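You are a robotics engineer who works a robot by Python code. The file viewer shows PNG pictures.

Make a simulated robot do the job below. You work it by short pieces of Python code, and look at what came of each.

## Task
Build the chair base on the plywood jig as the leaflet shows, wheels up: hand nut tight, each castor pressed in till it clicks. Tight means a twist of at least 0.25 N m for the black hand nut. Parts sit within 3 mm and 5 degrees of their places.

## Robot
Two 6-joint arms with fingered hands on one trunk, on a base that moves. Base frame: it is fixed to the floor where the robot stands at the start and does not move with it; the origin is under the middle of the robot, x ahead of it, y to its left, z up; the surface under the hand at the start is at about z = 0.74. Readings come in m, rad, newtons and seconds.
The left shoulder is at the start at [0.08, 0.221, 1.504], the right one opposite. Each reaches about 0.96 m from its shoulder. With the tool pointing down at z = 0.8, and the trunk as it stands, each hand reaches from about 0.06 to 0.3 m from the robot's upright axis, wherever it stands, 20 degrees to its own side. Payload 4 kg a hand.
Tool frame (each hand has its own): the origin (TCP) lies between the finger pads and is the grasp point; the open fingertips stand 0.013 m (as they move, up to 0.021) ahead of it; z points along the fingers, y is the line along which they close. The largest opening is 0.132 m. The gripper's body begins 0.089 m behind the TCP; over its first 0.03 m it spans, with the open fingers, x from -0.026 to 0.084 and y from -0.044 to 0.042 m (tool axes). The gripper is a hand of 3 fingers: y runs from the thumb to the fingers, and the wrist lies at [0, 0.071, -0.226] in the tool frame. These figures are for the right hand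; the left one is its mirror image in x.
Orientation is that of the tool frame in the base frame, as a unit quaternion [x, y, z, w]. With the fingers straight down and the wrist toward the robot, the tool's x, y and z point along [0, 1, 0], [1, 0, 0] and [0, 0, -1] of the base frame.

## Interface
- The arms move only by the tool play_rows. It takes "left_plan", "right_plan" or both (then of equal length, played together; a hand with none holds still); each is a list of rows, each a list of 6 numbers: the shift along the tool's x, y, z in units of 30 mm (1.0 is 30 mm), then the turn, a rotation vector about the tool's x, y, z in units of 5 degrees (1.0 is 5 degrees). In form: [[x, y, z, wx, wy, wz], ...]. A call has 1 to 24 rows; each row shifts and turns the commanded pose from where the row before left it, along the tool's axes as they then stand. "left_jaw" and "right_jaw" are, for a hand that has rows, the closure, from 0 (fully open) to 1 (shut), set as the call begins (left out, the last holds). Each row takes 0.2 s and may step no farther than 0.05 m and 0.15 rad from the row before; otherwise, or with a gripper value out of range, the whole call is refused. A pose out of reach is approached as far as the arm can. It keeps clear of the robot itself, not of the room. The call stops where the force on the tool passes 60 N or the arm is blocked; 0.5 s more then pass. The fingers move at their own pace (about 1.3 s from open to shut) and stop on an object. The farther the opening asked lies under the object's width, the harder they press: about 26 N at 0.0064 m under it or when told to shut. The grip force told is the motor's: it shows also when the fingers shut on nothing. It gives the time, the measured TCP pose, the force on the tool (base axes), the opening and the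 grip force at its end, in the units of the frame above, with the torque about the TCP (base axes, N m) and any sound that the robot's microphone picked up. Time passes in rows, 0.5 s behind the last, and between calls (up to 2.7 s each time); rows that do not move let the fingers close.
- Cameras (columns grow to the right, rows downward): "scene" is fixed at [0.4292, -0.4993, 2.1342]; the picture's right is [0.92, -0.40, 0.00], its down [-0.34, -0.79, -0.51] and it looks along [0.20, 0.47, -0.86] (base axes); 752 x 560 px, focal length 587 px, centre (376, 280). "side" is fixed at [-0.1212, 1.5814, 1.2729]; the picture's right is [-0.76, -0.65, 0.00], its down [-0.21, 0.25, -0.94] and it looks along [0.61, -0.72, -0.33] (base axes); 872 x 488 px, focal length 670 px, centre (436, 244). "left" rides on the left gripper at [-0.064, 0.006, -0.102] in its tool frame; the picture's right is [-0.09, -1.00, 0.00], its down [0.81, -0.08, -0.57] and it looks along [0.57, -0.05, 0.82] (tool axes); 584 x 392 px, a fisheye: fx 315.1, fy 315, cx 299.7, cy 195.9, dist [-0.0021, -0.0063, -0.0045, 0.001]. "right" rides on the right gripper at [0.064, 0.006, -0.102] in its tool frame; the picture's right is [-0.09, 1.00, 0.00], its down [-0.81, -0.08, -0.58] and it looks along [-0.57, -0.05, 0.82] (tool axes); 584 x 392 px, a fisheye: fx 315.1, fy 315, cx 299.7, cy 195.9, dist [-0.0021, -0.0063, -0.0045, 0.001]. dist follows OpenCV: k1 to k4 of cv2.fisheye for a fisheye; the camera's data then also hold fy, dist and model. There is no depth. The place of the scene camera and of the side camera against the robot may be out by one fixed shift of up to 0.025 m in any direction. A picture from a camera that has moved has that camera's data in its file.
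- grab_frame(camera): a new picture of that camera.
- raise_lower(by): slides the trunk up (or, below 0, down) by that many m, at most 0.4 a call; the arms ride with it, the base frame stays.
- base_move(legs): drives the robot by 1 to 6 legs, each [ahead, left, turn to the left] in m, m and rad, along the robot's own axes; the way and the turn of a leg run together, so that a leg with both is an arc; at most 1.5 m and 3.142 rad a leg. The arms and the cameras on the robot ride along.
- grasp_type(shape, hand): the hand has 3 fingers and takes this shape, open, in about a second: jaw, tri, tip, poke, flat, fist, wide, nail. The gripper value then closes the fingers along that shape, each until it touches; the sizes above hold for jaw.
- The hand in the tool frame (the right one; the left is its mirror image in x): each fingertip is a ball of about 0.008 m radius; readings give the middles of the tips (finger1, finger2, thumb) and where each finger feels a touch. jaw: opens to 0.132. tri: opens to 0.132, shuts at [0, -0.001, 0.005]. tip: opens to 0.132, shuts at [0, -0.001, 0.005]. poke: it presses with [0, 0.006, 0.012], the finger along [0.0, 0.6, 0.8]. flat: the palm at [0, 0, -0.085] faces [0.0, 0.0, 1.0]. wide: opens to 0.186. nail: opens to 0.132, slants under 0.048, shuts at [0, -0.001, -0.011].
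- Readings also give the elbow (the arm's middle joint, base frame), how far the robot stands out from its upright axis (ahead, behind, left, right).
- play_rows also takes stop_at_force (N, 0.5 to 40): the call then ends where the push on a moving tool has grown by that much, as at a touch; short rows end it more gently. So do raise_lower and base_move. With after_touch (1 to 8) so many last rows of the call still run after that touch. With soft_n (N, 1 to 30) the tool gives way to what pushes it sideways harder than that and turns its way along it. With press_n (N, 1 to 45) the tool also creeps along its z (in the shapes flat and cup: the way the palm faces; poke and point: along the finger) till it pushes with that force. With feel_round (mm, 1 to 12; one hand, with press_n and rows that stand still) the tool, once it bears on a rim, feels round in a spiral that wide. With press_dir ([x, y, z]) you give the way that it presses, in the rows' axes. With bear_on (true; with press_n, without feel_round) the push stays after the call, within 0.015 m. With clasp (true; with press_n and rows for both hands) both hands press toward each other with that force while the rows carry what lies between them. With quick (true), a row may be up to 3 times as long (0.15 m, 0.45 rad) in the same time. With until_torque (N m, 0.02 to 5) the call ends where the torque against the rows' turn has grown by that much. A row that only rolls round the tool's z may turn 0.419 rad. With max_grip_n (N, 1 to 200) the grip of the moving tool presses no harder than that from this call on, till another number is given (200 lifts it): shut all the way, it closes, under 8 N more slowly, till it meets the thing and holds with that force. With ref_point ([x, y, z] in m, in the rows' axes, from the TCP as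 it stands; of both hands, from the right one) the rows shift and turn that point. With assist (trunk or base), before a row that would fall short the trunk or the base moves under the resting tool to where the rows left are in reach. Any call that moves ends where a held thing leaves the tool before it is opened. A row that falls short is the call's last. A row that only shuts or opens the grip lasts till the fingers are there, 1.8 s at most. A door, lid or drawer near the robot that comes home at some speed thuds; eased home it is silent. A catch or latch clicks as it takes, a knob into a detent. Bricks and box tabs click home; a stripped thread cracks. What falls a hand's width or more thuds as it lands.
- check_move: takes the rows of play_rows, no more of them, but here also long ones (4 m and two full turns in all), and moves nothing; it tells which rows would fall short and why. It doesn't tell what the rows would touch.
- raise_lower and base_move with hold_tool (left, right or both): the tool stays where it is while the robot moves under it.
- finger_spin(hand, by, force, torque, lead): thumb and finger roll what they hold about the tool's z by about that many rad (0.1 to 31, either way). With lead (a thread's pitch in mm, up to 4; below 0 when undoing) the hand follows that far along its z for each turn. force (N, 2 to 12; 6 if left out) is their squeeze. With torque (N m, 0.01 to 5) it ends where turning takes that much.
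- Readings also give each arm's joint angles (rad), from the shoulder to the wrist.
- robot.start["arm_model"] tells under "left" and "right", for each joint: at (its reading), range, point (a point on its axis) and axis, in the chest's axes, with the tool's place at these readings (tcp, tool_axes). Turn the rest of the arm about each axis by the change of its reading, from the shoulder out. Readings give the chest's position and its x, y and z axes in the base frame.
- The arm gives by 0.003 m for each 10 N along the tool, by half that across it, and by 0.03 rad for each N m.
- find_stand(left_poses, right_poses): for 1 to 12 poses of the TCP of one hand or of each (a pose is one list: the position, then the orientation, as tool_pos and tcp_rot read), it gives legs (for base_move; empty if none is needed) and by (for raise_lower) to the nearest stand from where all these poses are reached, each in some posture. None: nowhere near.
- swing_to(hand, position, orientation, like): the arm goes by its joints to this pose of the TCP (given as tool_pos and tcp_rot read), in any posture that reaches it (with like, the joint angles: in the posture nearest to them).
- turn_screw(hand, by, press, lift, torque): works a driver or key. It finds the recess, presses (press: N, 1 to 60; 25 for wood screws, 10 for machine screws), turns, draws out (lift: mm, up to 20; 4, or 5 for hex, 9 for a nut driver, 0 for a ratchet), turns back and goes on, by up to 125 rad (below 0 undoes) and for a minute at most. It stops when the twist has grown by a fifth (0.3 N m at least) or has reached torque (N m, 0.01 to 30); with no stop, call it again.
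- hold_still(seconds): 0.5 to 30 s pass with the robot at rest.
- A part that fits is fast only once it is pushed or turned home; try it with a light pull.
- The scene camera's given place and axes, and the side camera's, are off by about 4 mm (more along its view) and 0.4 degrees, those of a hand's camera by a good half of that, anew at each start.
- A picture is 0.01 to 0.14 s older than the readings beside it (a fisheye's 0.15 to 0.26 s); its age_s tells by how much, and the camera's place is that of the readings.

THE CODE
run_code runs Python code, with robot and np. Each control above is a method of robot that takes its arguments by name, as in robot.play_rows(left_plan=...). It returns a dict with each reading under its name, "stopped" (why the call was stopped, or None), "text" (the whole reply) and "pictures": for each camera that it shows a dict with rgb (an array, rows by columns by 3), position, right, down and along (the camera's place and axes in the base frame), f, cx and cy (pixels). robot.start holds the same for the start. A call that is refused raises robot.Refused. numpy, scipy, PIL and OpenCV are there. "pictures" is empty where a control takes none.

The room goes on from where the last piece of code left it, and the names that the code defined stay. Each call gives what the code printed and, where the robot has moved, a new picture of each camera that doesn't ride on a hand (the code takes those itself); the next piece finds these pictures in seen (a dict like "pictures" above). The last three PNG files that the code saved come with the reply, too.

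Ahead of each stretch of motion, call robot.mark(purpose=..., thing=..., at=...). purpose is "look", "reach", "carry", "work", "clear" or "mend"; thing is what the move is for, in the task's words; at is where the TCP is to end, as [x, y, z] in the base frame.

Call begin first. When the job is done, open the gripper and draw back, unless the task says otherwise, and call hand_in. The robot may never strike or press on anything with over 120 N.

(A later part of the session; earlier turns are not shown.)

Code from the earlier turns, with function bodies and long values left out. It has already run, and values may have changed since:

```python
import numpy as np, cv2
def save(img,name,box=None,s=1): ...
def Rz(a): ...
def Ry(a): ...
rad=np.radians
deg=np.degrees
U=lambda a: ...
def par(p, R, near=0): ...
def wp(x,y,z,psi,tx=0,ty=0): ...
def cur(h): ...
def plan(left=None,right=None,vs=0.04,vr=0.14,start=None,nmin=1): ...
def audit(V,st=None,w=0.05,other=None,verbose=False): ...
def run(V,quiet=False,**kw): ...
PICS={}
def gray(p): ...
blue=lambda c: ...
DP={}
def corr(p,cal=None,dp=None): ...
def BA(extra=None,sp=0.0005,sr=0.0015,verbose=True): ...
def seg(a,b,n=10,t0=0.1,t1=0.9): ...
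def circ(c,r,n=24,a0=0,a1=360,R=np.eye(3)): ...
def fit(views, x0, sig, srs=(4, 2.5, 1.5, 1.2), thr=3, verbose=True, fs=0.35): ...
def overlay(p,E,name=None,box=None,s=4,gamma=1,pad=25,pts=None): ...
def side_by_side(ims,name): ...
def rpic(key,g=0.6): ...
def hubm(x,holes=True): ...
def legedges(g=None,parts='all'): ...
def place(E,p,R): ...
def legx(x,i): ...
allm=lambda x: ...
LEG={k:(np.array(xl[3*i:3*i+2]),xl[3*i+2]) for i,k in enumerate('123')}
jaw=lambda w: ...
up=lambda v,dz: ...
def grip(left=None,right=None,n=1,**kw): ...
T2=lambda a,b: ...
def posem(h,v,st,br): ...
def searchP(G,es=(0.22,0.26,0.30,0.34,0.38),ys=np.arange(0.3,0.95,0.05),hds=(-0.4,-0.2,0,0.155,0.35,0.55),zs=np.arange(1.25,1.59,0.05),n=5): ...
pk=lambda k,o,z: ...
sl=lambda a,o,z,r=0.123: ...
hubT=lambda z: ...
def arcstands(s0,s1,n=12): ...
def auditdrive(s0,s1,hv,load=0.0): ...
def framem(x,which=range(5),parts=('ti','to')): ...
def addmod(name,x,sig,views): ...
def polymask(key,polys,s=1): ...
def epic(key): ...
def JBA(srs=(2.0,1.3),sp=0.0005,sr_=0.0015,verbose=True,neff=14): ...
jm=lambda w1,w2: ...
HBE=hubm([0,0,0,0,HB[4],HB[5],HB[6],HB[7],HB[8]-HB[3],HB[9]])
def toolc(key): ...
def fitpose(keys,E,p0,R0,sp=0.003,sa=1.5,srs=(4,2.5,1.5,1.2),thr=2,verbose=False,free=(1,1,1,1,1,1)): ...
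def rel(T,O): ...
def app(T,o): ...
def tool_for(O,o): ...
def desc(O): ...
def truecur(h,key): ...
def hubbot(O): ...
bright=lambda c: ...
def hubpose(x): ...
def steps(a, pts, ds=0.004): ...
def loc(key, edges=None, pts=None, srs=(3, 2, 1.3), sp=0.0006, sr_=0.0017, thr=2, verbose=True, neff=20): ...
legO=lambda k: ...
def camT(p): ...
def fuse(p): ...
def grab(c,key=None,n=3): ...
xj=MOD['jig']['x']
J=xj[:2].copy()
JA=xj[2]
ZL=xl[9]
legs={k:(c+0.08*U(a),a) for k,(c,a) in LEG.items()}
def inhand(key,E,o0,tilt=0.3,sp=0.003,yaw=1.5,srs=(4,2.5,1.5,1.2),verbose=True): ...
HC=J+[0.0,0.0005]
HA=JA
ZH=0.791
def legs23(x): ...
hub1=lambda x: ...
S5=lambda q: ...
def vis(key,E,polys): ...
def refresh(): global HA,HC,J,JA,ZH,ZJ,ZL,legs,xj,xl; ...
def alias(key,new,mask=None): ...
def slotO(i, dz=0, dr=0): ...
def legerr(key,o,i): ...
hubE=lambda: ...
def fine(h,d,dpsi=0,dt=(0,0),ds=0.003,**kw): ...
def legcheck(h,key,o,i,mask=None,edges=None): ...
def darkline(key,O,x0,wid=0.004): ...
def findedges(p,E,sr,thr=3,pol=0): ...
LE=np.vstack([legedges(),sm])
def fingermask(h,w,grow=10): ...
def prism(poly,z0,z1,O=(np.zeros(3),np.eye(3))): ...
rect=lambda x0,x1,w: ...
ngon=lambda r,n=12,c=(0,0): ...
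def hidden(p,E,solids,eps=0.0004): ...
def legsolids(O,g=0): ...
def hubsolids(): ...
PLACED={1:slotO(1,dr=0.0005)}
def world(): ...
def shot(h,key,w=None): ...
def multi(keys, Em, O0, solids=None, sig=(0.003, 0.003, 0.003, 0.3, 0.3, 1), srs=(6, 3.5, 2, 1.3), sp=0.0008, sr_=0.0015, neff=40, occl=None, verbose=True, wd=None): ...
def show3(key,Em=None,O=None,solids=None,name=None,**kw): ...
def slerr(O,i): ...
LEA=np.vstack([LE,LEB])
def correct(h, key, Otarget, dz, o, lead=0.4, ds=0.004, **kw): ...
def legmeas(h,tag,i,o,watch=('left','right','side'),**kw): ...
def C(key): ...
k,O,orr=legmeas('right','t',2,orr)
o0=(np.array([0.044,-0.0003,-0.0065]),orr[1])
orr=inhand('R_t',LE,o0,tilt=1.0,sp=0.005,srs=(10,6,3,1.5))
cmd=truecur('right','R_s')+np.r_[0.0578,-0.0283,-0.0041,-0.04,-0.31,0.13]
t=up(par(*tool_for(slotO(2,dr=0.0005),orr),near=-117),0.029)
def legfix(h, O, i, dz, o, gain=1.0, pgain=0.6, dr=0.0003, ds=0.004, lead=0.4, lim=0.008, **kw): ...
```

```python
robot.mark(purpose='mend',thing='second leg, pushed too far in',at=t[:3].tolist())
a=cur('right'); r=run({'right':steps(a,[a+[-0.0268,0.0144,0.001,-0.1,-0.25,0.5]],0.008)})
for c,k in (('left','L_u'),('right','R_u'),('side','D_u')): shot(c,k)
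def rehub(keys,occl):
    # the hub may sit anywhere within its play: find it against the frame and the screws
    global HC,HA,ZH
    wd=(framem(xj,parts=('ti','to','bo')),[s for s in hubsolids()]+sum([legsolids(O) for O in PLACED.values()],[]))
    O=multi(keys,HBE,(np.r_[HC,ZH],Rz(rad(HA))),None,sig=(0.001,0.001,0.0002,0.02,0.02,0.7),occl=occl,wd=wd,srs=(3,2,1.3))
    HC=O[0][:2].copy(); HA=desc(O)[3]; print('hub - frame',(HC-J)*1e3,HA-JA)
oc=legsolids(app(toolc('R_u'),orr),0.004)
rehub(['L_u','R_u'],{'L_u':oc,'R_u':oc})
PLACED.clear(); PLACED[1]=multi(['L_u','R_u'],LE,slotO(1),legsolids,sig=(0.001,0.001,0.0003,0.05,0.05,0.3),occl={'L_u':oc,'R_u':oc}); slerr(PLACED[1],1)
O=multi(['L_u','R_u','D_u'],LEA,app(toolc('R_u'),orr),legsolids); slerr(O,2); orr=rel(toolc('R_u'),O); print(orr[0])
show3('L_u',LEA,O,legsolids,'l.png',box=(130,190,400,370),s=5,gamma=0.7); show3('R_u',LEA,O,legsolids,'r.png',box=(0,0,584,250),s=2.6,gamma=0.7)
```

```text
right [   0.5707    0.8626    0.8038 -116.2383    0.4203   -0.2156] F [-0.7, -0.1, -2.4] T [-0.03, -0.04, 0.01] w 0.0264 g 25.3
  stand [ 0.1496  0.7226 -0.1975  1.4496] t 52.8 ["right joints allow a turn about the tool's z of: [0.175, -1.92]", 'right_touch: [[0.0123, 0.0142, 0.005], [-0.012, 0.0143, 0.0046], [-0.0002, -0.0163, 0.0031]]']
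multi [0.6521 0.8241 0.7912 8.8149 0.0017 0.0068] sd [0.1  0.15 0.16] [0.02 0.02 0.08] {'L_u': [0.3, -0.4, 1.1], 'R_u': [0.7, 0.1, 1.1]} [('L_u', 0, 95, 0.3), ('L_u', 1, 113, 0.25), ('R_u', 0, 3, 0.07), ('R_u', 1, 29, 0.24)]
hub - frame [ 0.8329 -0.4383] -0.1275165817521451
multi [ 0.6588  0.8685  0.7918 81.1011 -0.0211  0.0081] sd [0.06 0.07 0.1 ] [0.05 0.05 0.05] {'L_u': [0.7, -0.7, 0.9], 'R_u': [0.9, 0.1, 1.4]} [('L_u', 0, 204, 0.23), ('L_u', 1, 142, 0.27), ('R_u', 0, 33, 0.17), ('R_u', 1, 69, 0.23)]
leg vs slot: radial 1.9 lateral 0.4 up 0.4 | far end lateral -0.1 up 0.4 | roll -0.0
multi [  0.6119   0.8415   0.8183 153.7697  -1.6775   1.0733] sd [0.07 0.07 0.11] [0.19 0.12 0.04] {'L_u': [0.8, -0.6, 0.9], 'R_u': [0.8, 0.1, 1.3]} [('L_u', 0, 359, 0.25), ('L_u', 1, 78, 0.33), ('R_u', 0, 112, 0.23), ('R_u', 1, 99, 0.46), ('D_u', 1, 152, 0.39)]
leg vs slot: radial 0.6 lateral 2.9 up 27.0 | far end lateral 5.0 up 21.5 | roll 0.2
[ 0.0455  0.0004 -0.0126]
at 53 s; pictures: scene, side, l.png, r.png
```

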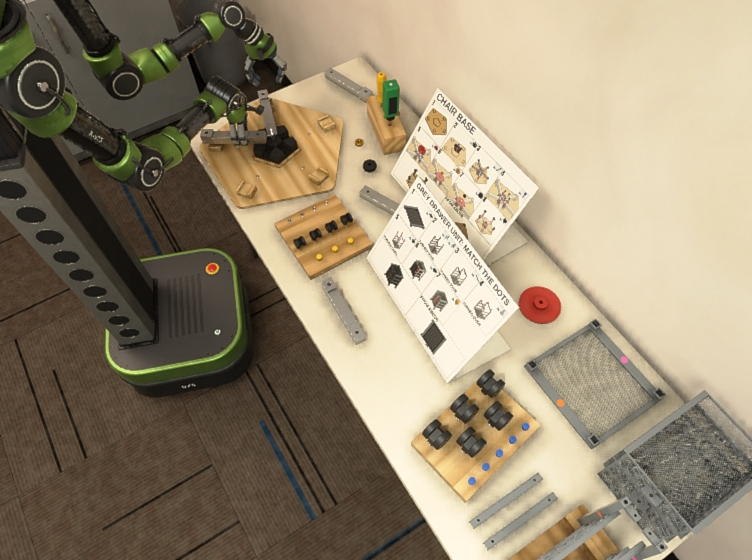

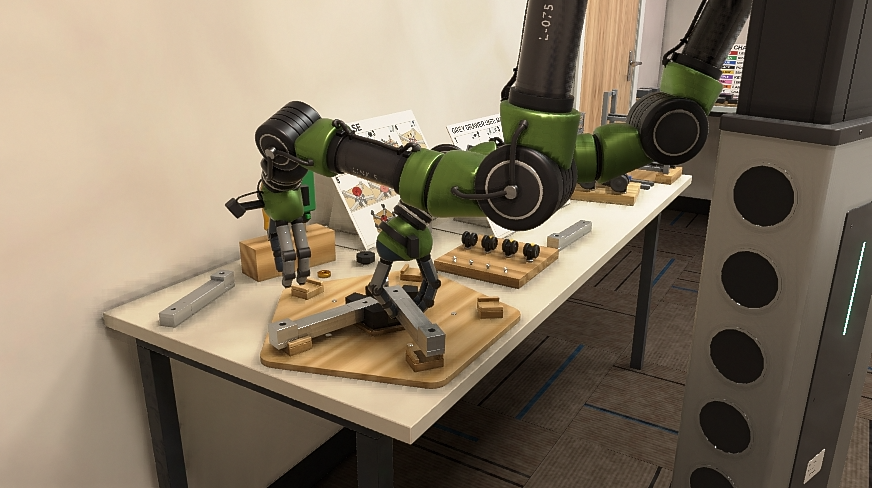

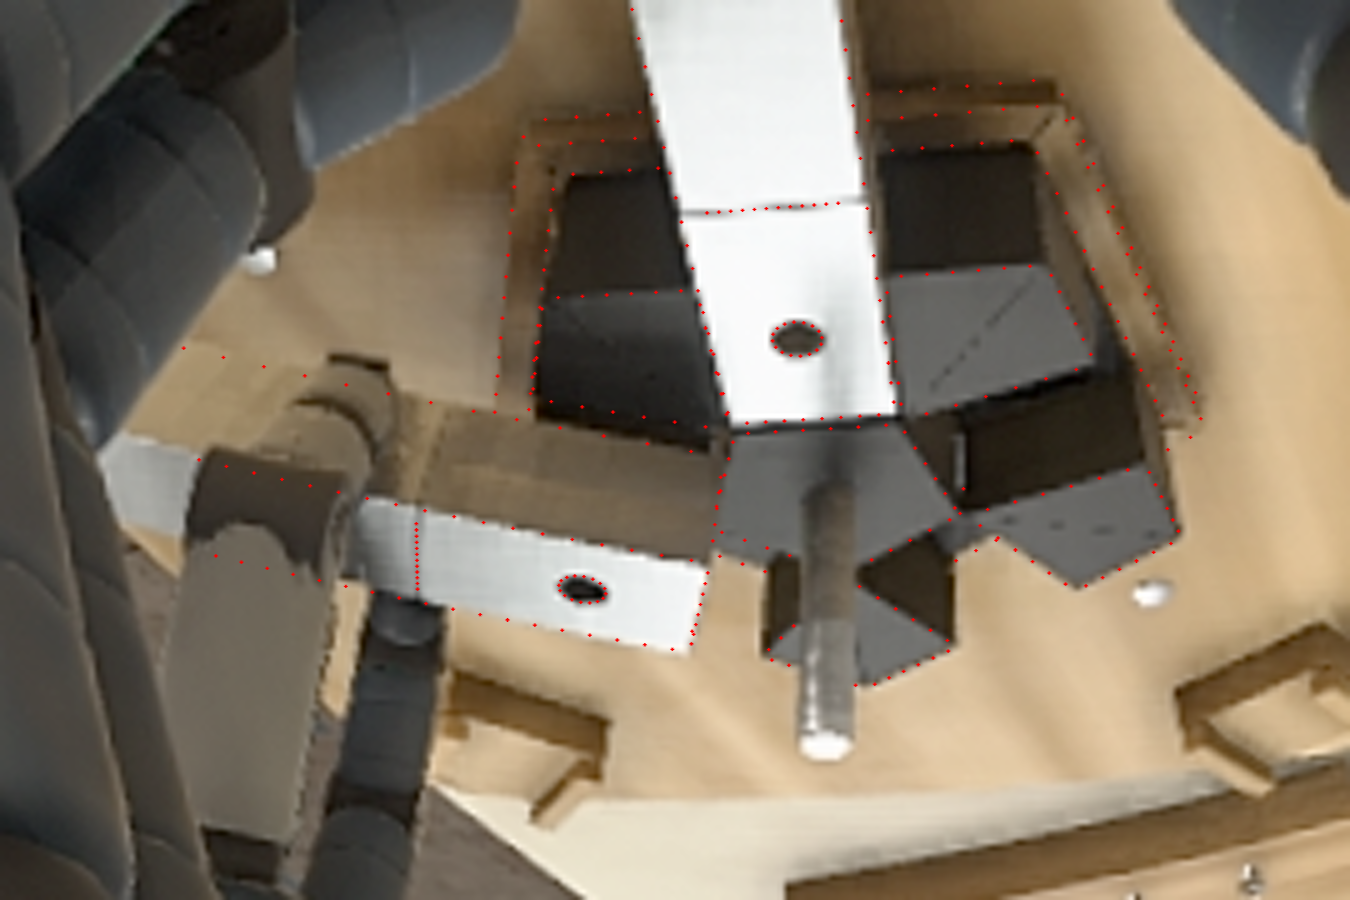

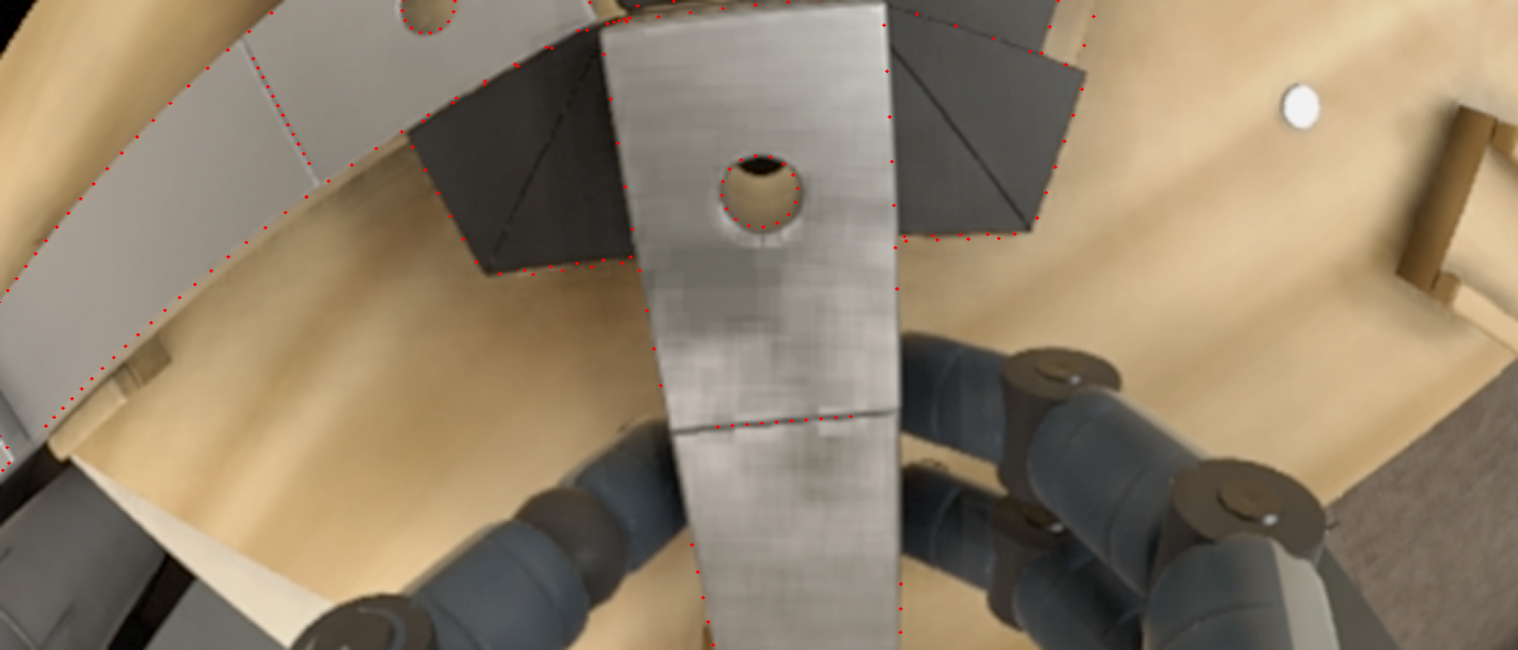

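```python
def correct(h,key,Otarget,dz,o,lead=0.4,ds=0.004,lim=0.01,**kw):
    a=truecur(h,key); t=up(par(*tool_for(Otarget,o),near=a[3]),dz); m=t.copy(); m[2]=a[2]+(t[2]-a[2])*lead; d=t-a
    print('shift',(d[:3]*1e3).round(1),d[3:].round(2)); assert np.hypot(*d[:2])<lim and np.abs(d[3:]).max()<4
    return run({h:steps(a,[m,t] if lead<1 else [t],ds)},**kw)
robot.mark(purpose='carry',thing='second leg',at=up(t,-0.029)[:3].tolist())
r=correct('right','R_u',slotO(2,dr=0.0003),0.0265,orr,lead=1,ds=0.002)
k,O,orr=legmeas('right','v',2,orr,sig=(0.003,0.003,0.003,0.6,0.6,1)); print(orr[0]); print(truecur('right',k))
```

```text
shift [1.5 3.2 1.1] [-0.79 -1.67  1.09]
right [   0.5723    0.8665    0.8058 -117.1831   -1.2594    1.1297] F [-1.3, 0.6, -2.5] T [-0.04, -0.07, 0.0] w 0.0264 g 26.1
  stand [ 0.1499  0.7227 -0.1974  1.4496] t 53.5 ["right joints allow a turn about the tool's z of: [0.175, -1.745]", 'right_touch: [[0.0117, 0.0133, 0.0053], [-0.0125, 0.0132, 0.0049], [-0.0004, -0.0157, 0.0039]]']
multi [  0.6118   0.8443   0.8174 153.0068  -1.6583   0.0704] sd [0.06 0.07 0.11] [0.22 0.13 0.04] {'L_v': [0.7, -0.5, 0.4], 'R_v': [-0.9, -0.7, 0.1]} [('L_v', 0, 353, 0.31), ('L_v', 1, 79, 0.32), ('R_v', 0, 105, 0.25), ('R_v', 1, 124, 0.35), ('D_v', 1, 165, 0.3)]
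leg vs slot: radial 2.0 lateral 0.4 up 26.1 | far end lateral 0.5 up 22.0 | roll -0.7
[ 0.0451  0.0004 -0.0128]
[   0.5716    0.8652    0.8057 -116.896    -1.1326    0.9114]
at 53 s; pictures: scene, side
```

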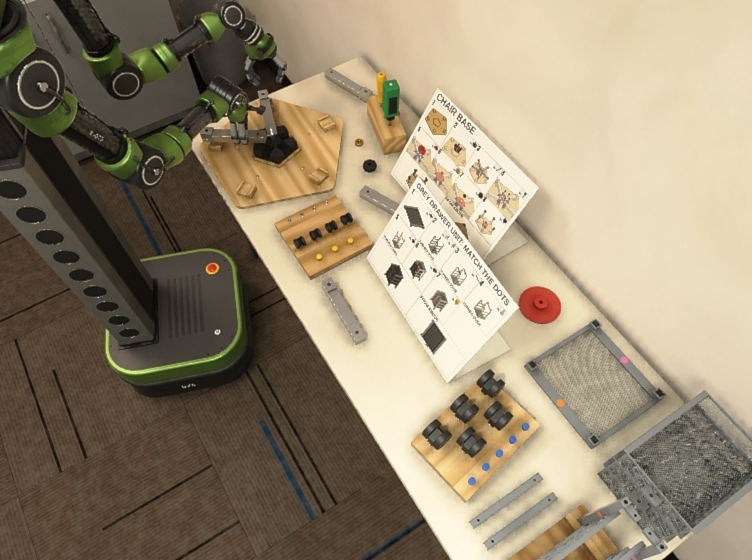

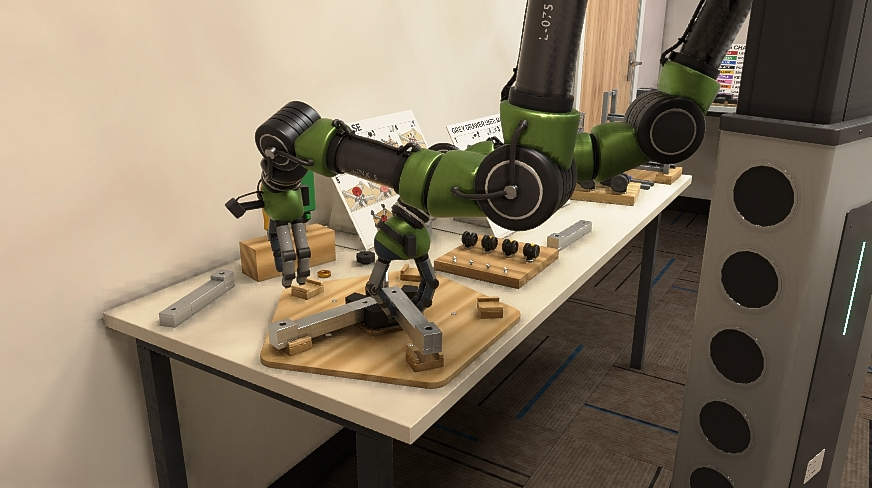

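```python
u=U(HA+144); v=U(HA+234); a=cur('right'); d=-0.0008*u-0.0002*v
r=run({'right':steps(a,[a+np.r_[d,-0.007,0,0,0]],0.003)},stop_at_force=2.5)
k,O,orr=legmeas('right','w',2,orr,sig=(0.003,0.003,0.003,1,1,1)); print(orr[0])
```

```text
STOPPED: stopped in row 3 (right hand): the force on the tool changed by as much as was asked; the commanded pose now lies on the row's line, as far along as the tool got
right [   0.5731    0.865     0.7995 -117.1831   -1.0366    1.0758] F [0.0, -0.8, -2.1] T [0.0, -0.08, -0.04] w 0.0266 g 26.1
  stand [ 0.1497  0.7224 -0.1974  1.4496] t 54.9 ["right joints allow a turn about the tool's z of: [0.175, -1.745]", "stopped in row 3 (right hand): the force on the tool changed by as much as was asked; the commanded pose now lies on the row's line, as far along as the tool got", 'right_touch: [[0.0118, 0.0154, 0.0048], [-0.0108, 0.0152, 0.0053], [-0.0007, -0.0157, 0.0038]]']
multi [  0.6126   0.8439   0.8134 152.3026  -3.4714  -0.4354] sd [0.06 0.07 0.1 ] [0.22 0.12 0.04] {'L_w': [0.7, -0.5, 0.3], 'R_w': [-0.0, 1.7, 0.4]} [('L_w', 0, 342, 0.28), ('L_w', 1, 75, 0.18), ('R_w', 0, 107, 0.3), ('R_w', 1, 126, 0.34), ('D_w', 1, 162, 0.23)]
leg vs slot: radial 1.1 lateral 0.4 up 22.1 | far end lateral -1.4 up 14.2 | roll -2.0
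[ 0.0445  0.0017 -0.0137]
at 55 s; pictures: scene, side
```

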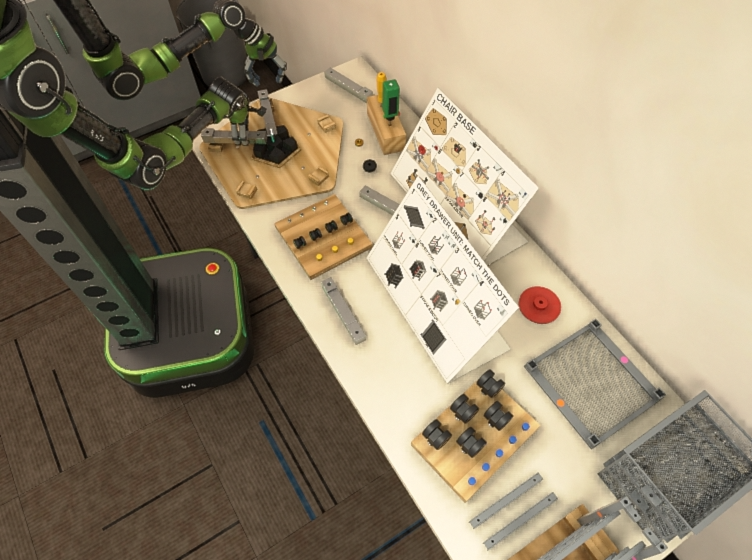

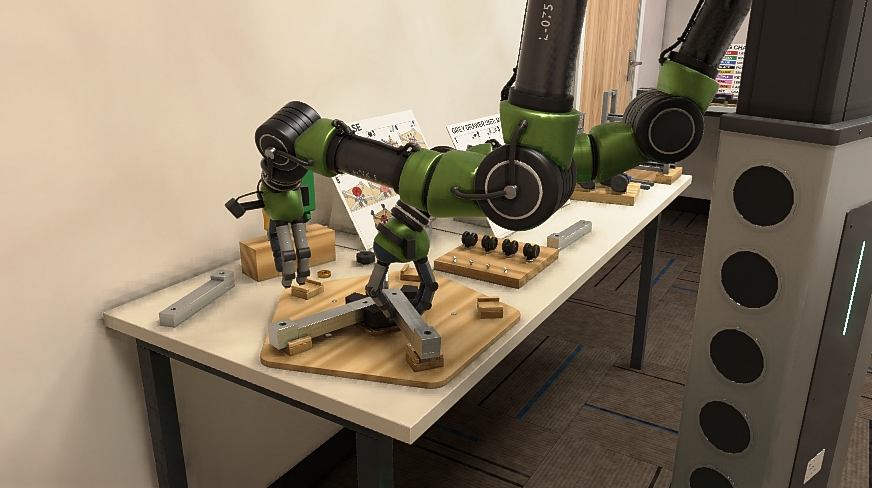

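```python
S=slotO(2,dr=0.0006); Ot=(S[0],S[1]@Ry(rad(2.0)))
r=correct('right','R_w',Ot,0.012,orr,lead=0.5,ds=0.004,stop_at_force=6)
k,O,orr=legmeas('right','x',2,orr,sig=(0.003,0.003,0.003,1,1,1)); print(orr[0])
```

```text
shift [ 0.1 -0.6 -9.5] [ 0.56 -1.7  -1.39]
right [   0.5749    0.8662    0.7905 -116.7372   -3.2507   -0.2882] F [-2.2, -2.0, -2.0] T [-0.03, -0.06, -0.01] w 0.0267 g 26.2
  stand [ 0.1497  0.7226 -0.1974  1.4496] t 56.1 ["right joints allow a turn about the tool's z of: [0.175, -1.396]", 'right_touch: [[0.012, 0.0154, 0.0057], [-0.0108, 0.0149, 0.0043], [-0.0002, -0.0147, 0.0027]]']
multi [  0.6136   0.8448   0.8052 152.4919  -1.7123   1.2018] sd [0.06 0.07 0.11] [0.23 0.13 0.04] {'L_x': [0.8, -0.5, 0.3], 'R_x': [0.4, 0.5, 2.6]} [('L_x', 0, 350, 0.29), ('L_x', 1, 73, 0.15), ('R_x', 0, 98, 0.48), ('R_x', 1, 128, 0.42), ('D_x', 1, 165, 0.31)]
leg vs slot: radial 0.7 lateral -0.9 up 13.8 | far end lateral -2.2 up 8.2 | roll 0.3
[ 0.0441  0.0018 -0.0138]
at 56 s; pictures: scene, side
```

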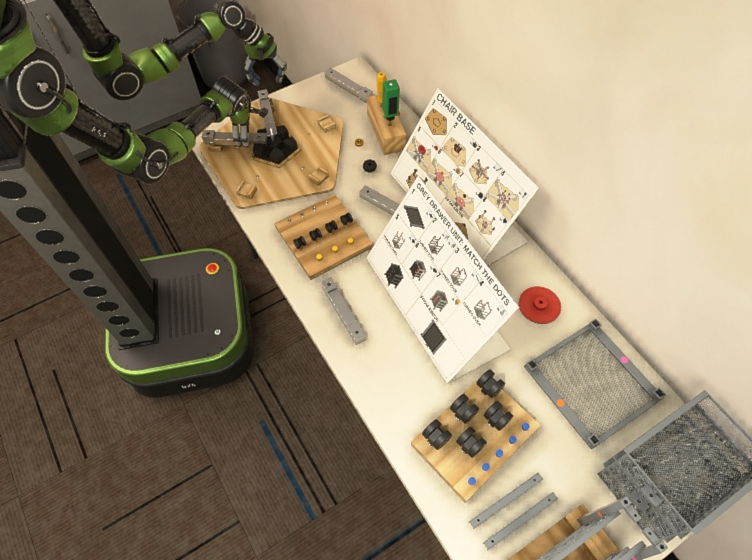

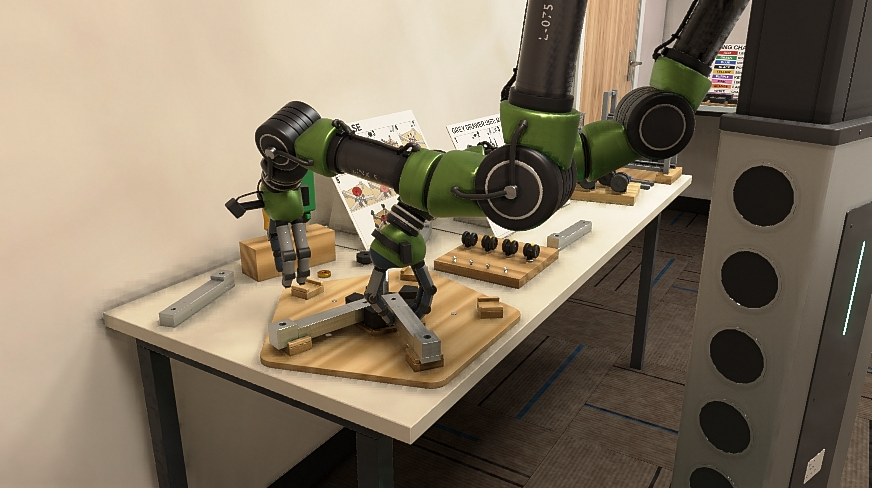

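```python
a=cur('right'); d=0.0012*v-0.0002*u
r=run({'right':steps(a,[a+np.r_[d,-0.002,0.45,0,0],a+np.r_[d,-0.018,0.45,0,0]],0.004)},stop_at_force=7)
k,O,orr=legmeas('right','y',2,orr,sig=(0.003,0.003,0.003,1.5,1.5,1),srs=(9,6,3.5,2,1.3)); print(orr[0])
show3('L_y',LEA,O,legsolids,'l.png',box=(130,190,400,370),s=5,gamma=0.7); show3('R_y',LEA,O,legsolids,'r.png',box=(0,0,584,250),s=2.6,gamma=0.7); save(PICS['D_y']['rgb'],'a.png',box=(330,280,470,385),s=8)
```

```text
STOPPED: stopped in row 6 (right hand): the force on the tool changed by as much as was asked; the commanded pose now lies on the row's line, as far along as the tool got
right [   0.5751    0.8649    0.7818 -116.376    -3.275    -0.41  ] F [-1.0, 0.3, -0.4] T [-0.02, -0.02, -0.01] w 0.0271 g 26.3
  stand [ 0.1496  0.7226 -0.1974  1.4495] t 57.9 ["right joints allow a turn about the tool's z of: [0.175, -1.396]", "stopped in row 6 (right hand): the force on the tool changed by as much as was asked; the commanded pose now lies on the row's line, as far along as the tool got", 'right_touch: [[0.0114, 0.0152, 0.0047], [-0.0102, 0.0151, 0.0044], [0.0008, -0.0147, 0.003]]']
multi [  0.6147   0.8439   0.7921 152.8036   0.1115   0.0346] sd [0.06 0.05 0.1 ] [0.24 0.13 0.04] {'L_y': [0.7, -0.3, 0.1], 'R_y': [-0.4, -0.2, 0.2]} [('L_y', 0, 350, 0.31), ('L_y', 1, 77, 0.16), ('R_y', 0, 99, 0.38), ('R_y', 1, 123, 0.39), ('D_y', 1, 167, 0.23)]
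leg vs slot: radial -0.7 lateral -0.6 up 0.8 | far end lateral -1.0 up 1.0 | roll 0.1
[ 0.0449  0.0021 -0.0126]
at 58 s; pictures: scene, side, l.png, r.png, a.png
```

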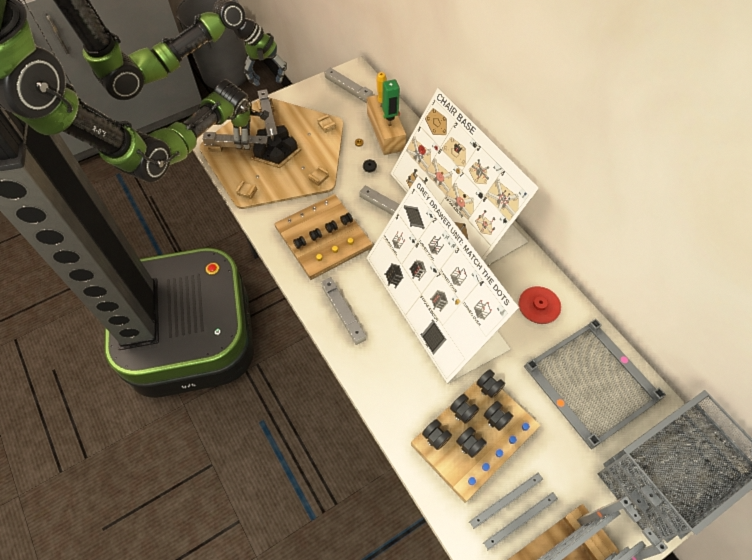

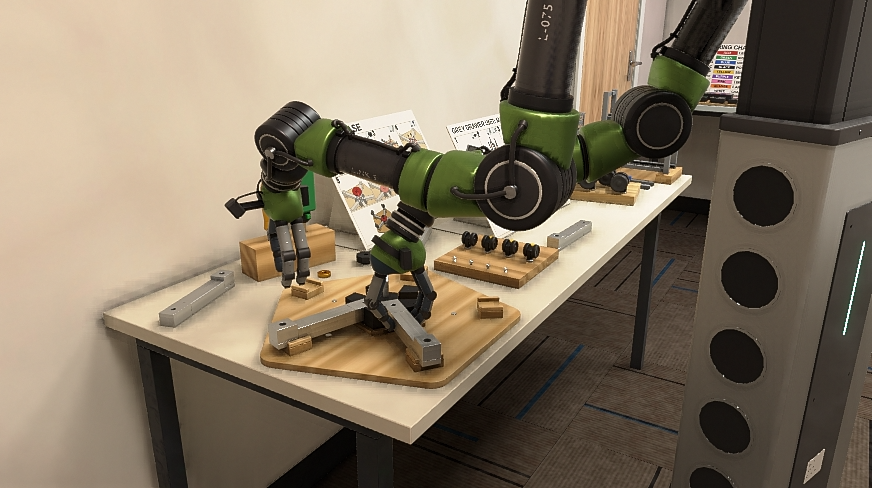

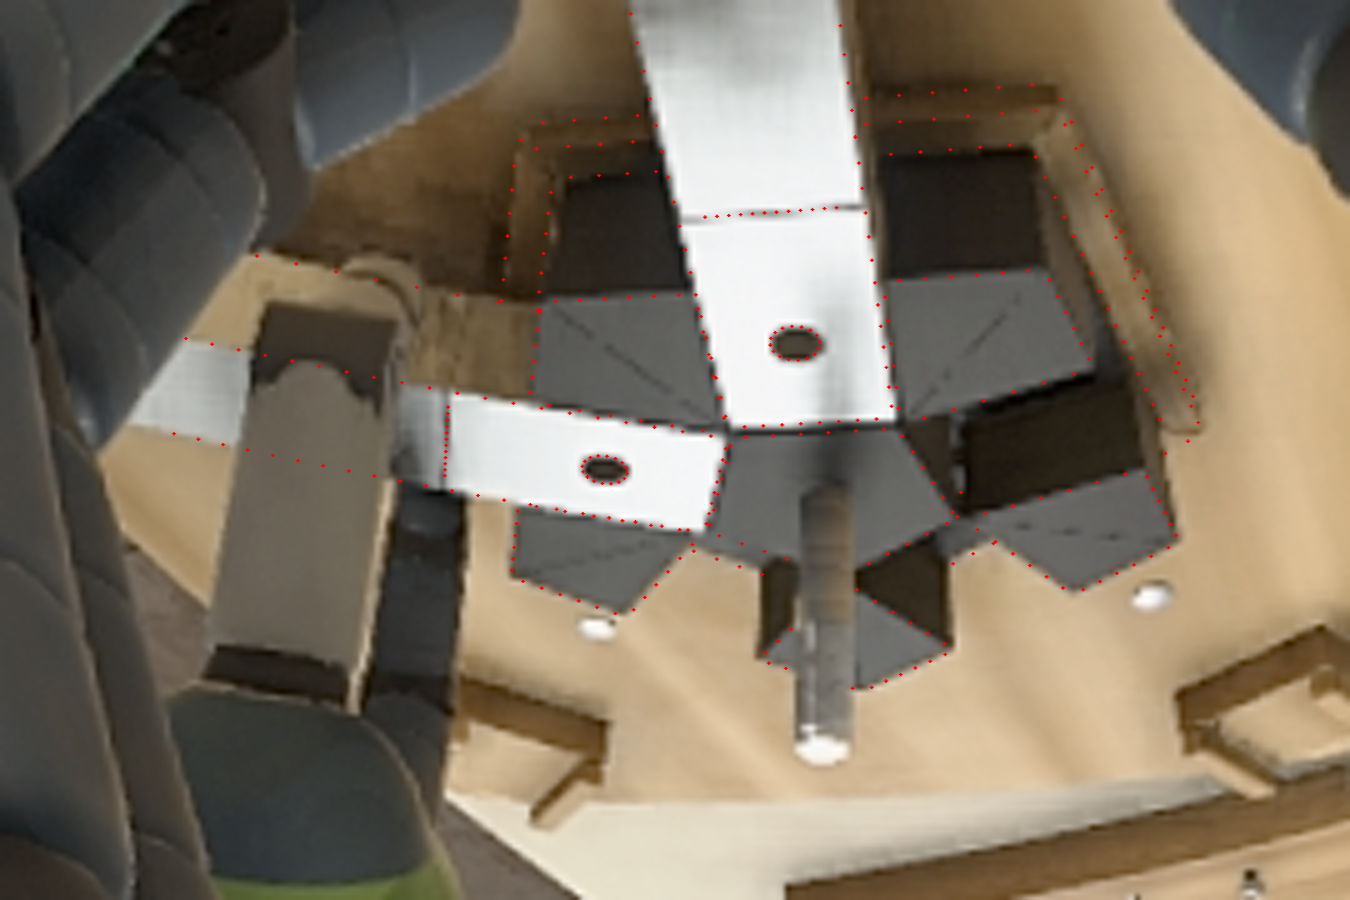

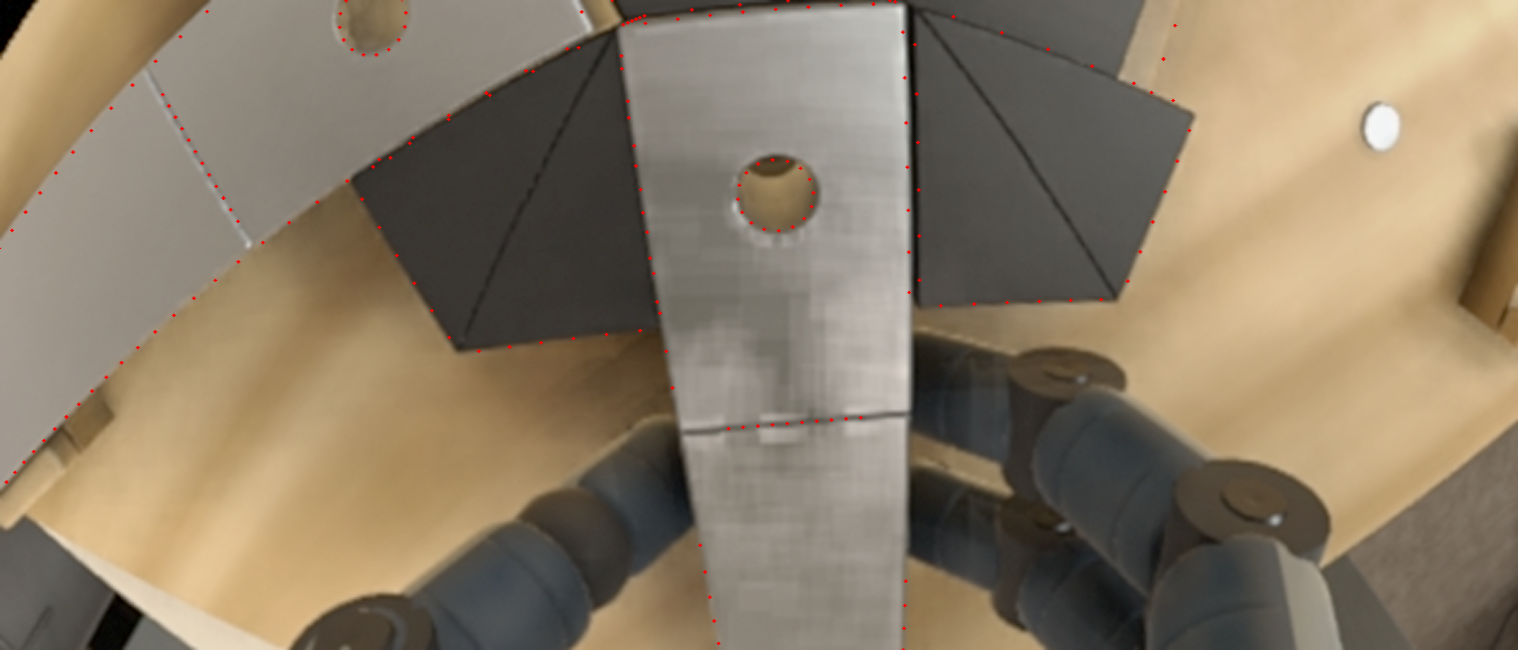

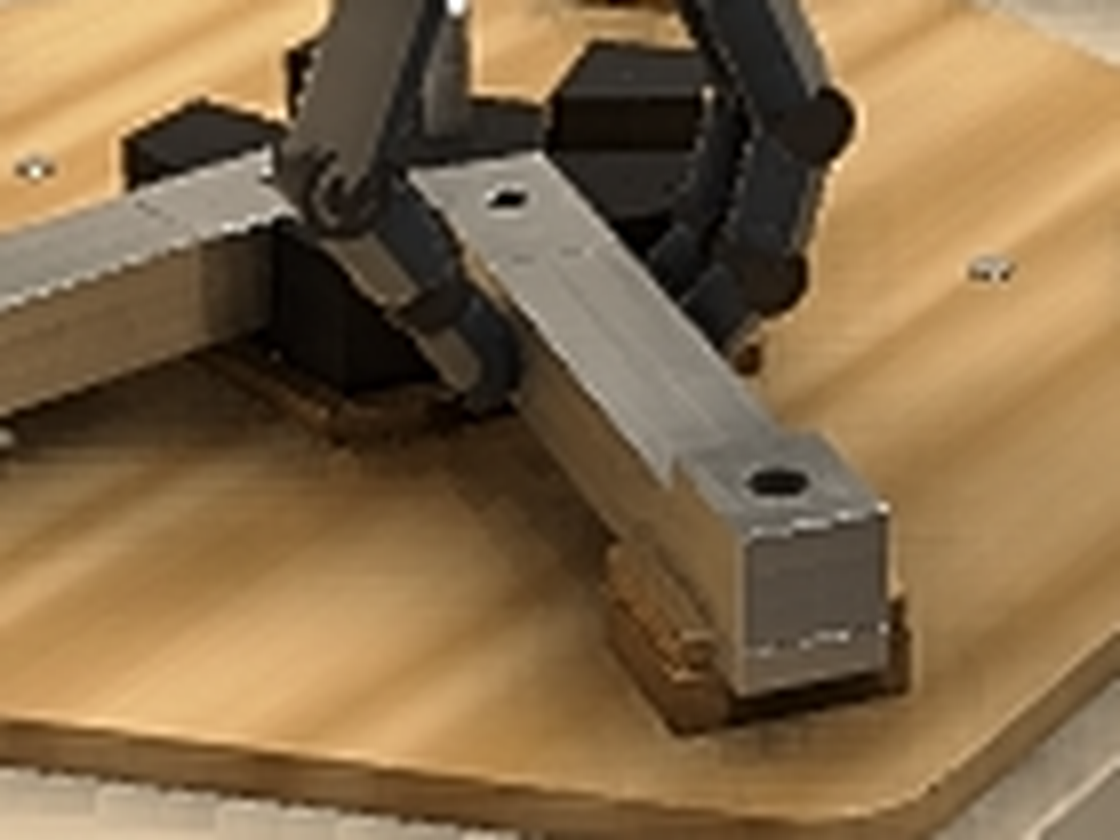

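```python
a=cur('right'); d=0.0009*u+0.0006*v
r=run({'right':steps(a,[a+np.r_[d,0,0.1,0,0]])})
k,O,orr=legmeas('right','z',2,orr,sig=(0.002,0.002,0.002,0.5,0.5,1),srs=(5,3,2,1.3)); print(orr[0])
```

```text
right [   0.5729    0.8651    0.7812 -116.015    -3.0838   -0.111 ] F [0.8, 0.1, 2.5] T [-0.02, 0.02, -0.03] w 0.0272 g 25.8
  stand [ 0.1495  0.7225 -0.1974  1.4497] t 58.7 ["right joints allow a turn about the tool's z of: [0.175, -1.396]", 'right_touch: [[0.0122, 0.0148, 0.005], [-0.0115, 0.0146, 0.0046], [-0.0002, -0.0147, 0.0032]]']
multi [  0.6137   0.8442   0.792  153.1898   0.0083  -0.3204] sd [0.05 0.06 0.1 ] [0.21 0.12 0.04] {'L_z': [1.2, -0.2, 0.3], 'R_z': [0.3, 0.9, 0.6]} [('L_z', 0, 357, 0.31), ('L_z', 1, 76, 0.2), ('R_z', 0, 82, 0.33), ('R_z', 1, 127, 0.28), ('D_z', 1, 164, 0.25)]
leg vs slot: radial 0.3 lateral -0.4 up 0.7 | far end lateral 0.2 up 1.1 | roll -0.3
[ 0.0447  0.0018 -0.0121]
at 59 s; pictures: scene, side
```

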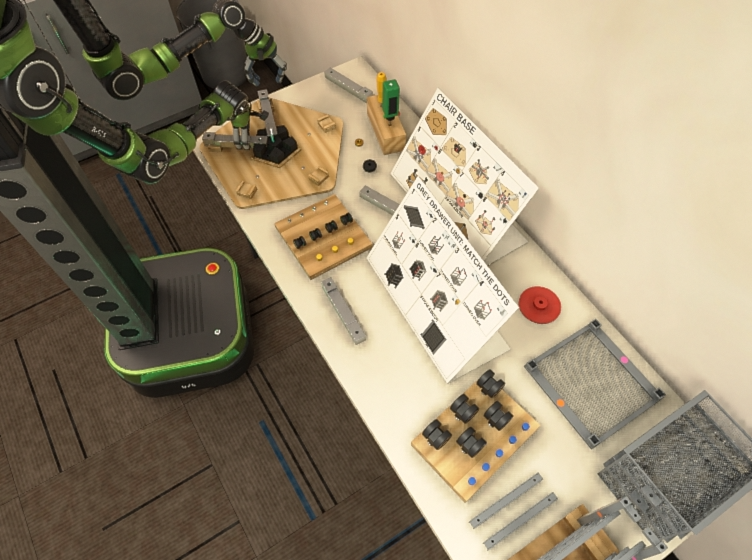

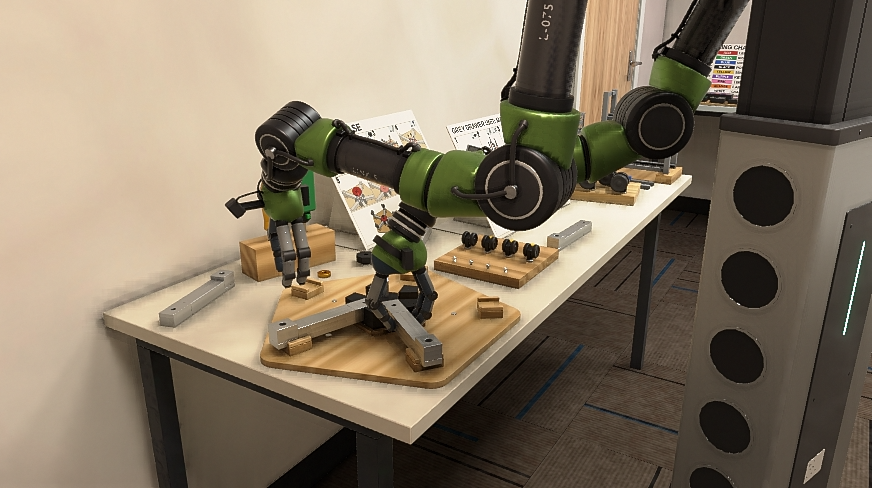

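```python
PLACED[2]=O
shot('scene','S_z')
O2=fitpose('S_z',LE,*legO('2'),sp=0.003,free=(1,1,0,0,0,1),srs=(2,1.5,1.2)); O20=fitpose('S0',LE,*legO('2'),sp=0.003,free=(1,1,0,0,0,1),srs=(2,1.5,1.2)); print(desc(O2),desc(O20),desc(legO('2')))
LEG['2']=(LEG['2'][0]+(O2[0]-O20[0])[:2],LEG['2'][1]+desc(O2)[3]-desc(O20)[3]); legs['2']=(LEG['2'][0]+0.081*U(LEG['2'][1]),LEG['2'][1])
a=cur('right'); pR=pk('2',-270,0.805)
Vr=plan(right=[up(a,0.045),wp(0.57,0.80,0.868,-121),wp(0.60,0.48,0.872,-152),up(pR,0.04)+[-0.003,0.04,0,3,0,0],pR],vs=0.044)['right']
Vr=np.vstack([Vr[:1]]*2+[Vr]); V={'right':Vr}; audit(V)
robot.mark(purpose='reach',thing='third leg',at=pk('2',-270,ZL-0.005)[:3].tolist())
r=run(V,right_jaw=jaw(0.05)); print(pR)
shot('right','R_a1'); shot('left','L_a1')
O2=fitpose('R_a1',LE,*legO('2'),sp=0.003,free=(1,1,0.3,0,0,1),srs=(8,5,3,1.5)); print(desc(O2))
overlay(C('R_a1'),place(LE,*O2),'r.png',box=(0,0,584,392),s=2)
def survey(keys,idx=None,**kw):
    rehub(keys,kw.get('occl'))
    for i in (idx or list(PLACED)):
        O=PLACED.pop(i); PLACED[i]=multi(keys,LE,(np.r_[O[0][:2],ZH+0.0003],Rz(rad(desc(O)[3]))),legsolids,sig=(0.001,0.001,0.0002,0.03,0.03,0.3),srs=(3,2,1.3),verbose=False,**kw); print(i,end=' '); slerr(PLACED[i],i)
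survey(['L_a1']); show3('L_a1',name='l.png',box=(130,190,400,370),s=5,gamma=0.7)
```

```text
[ 0.642   0.1322  0.7647 95.4658  0.      0.    ] [ 0.645   0.1323  0.7647 95.3889  0.      0.    ] [ 0.6448  0.1325  0.7647 95.2591  0.      0.    ]
right: 21 rows, joint margin 0.32 (row 6, joint 5), max step 0.19, clear 0.107 leafD (row 21), end q [ 0.44  0.26  1.24  0.53 -1.02  2.24]
   arm gap 0.079 (row 4)
right [   0.6336    0.2128    0.806  -174.7323   -0.0623   -0.4084] F [0.4, 0.2, 0.7] T [-0.03, -0.02, 0.01] w 0.0501 g 0.0
  stand [ 0.1488  0.7214 -0.1974  1.4489] t 64.9 ["right joints allow a turn about the tool's z of: [0.524, -1.92]"]
[   0.6343    0.213     0.805  -174.664     0.        0.    ]
[ 0.6431  0.1331  0.7654 95.6699  0.      0.    ]
multi [0.6518 0.8245 0.7914 8.5758 0.0025 0.0028] sd [0.12 0.23 0.18] [0.02 0.02 0.13] {'L_a1': [0.2, -0.8, 1.1]} [('L_a1', 0, 90, 0.36), ('L_a1', 1, 143, 0.21)]
hub - frame [0.6056 0.0227] -0.3666165817521456
1 leg vs slot: radial 1.4 lateral 0.2 up 0.4 | far end lateral 0.4 up 0.3 | roll -0.0
2 leg vs slot: radial 0.3 lateral 0.4 up 0.3 | far end lateral 0.7 up 0.3 | roll 0.0
at 65 s; pictures: scene, side, r.png, l.png
```

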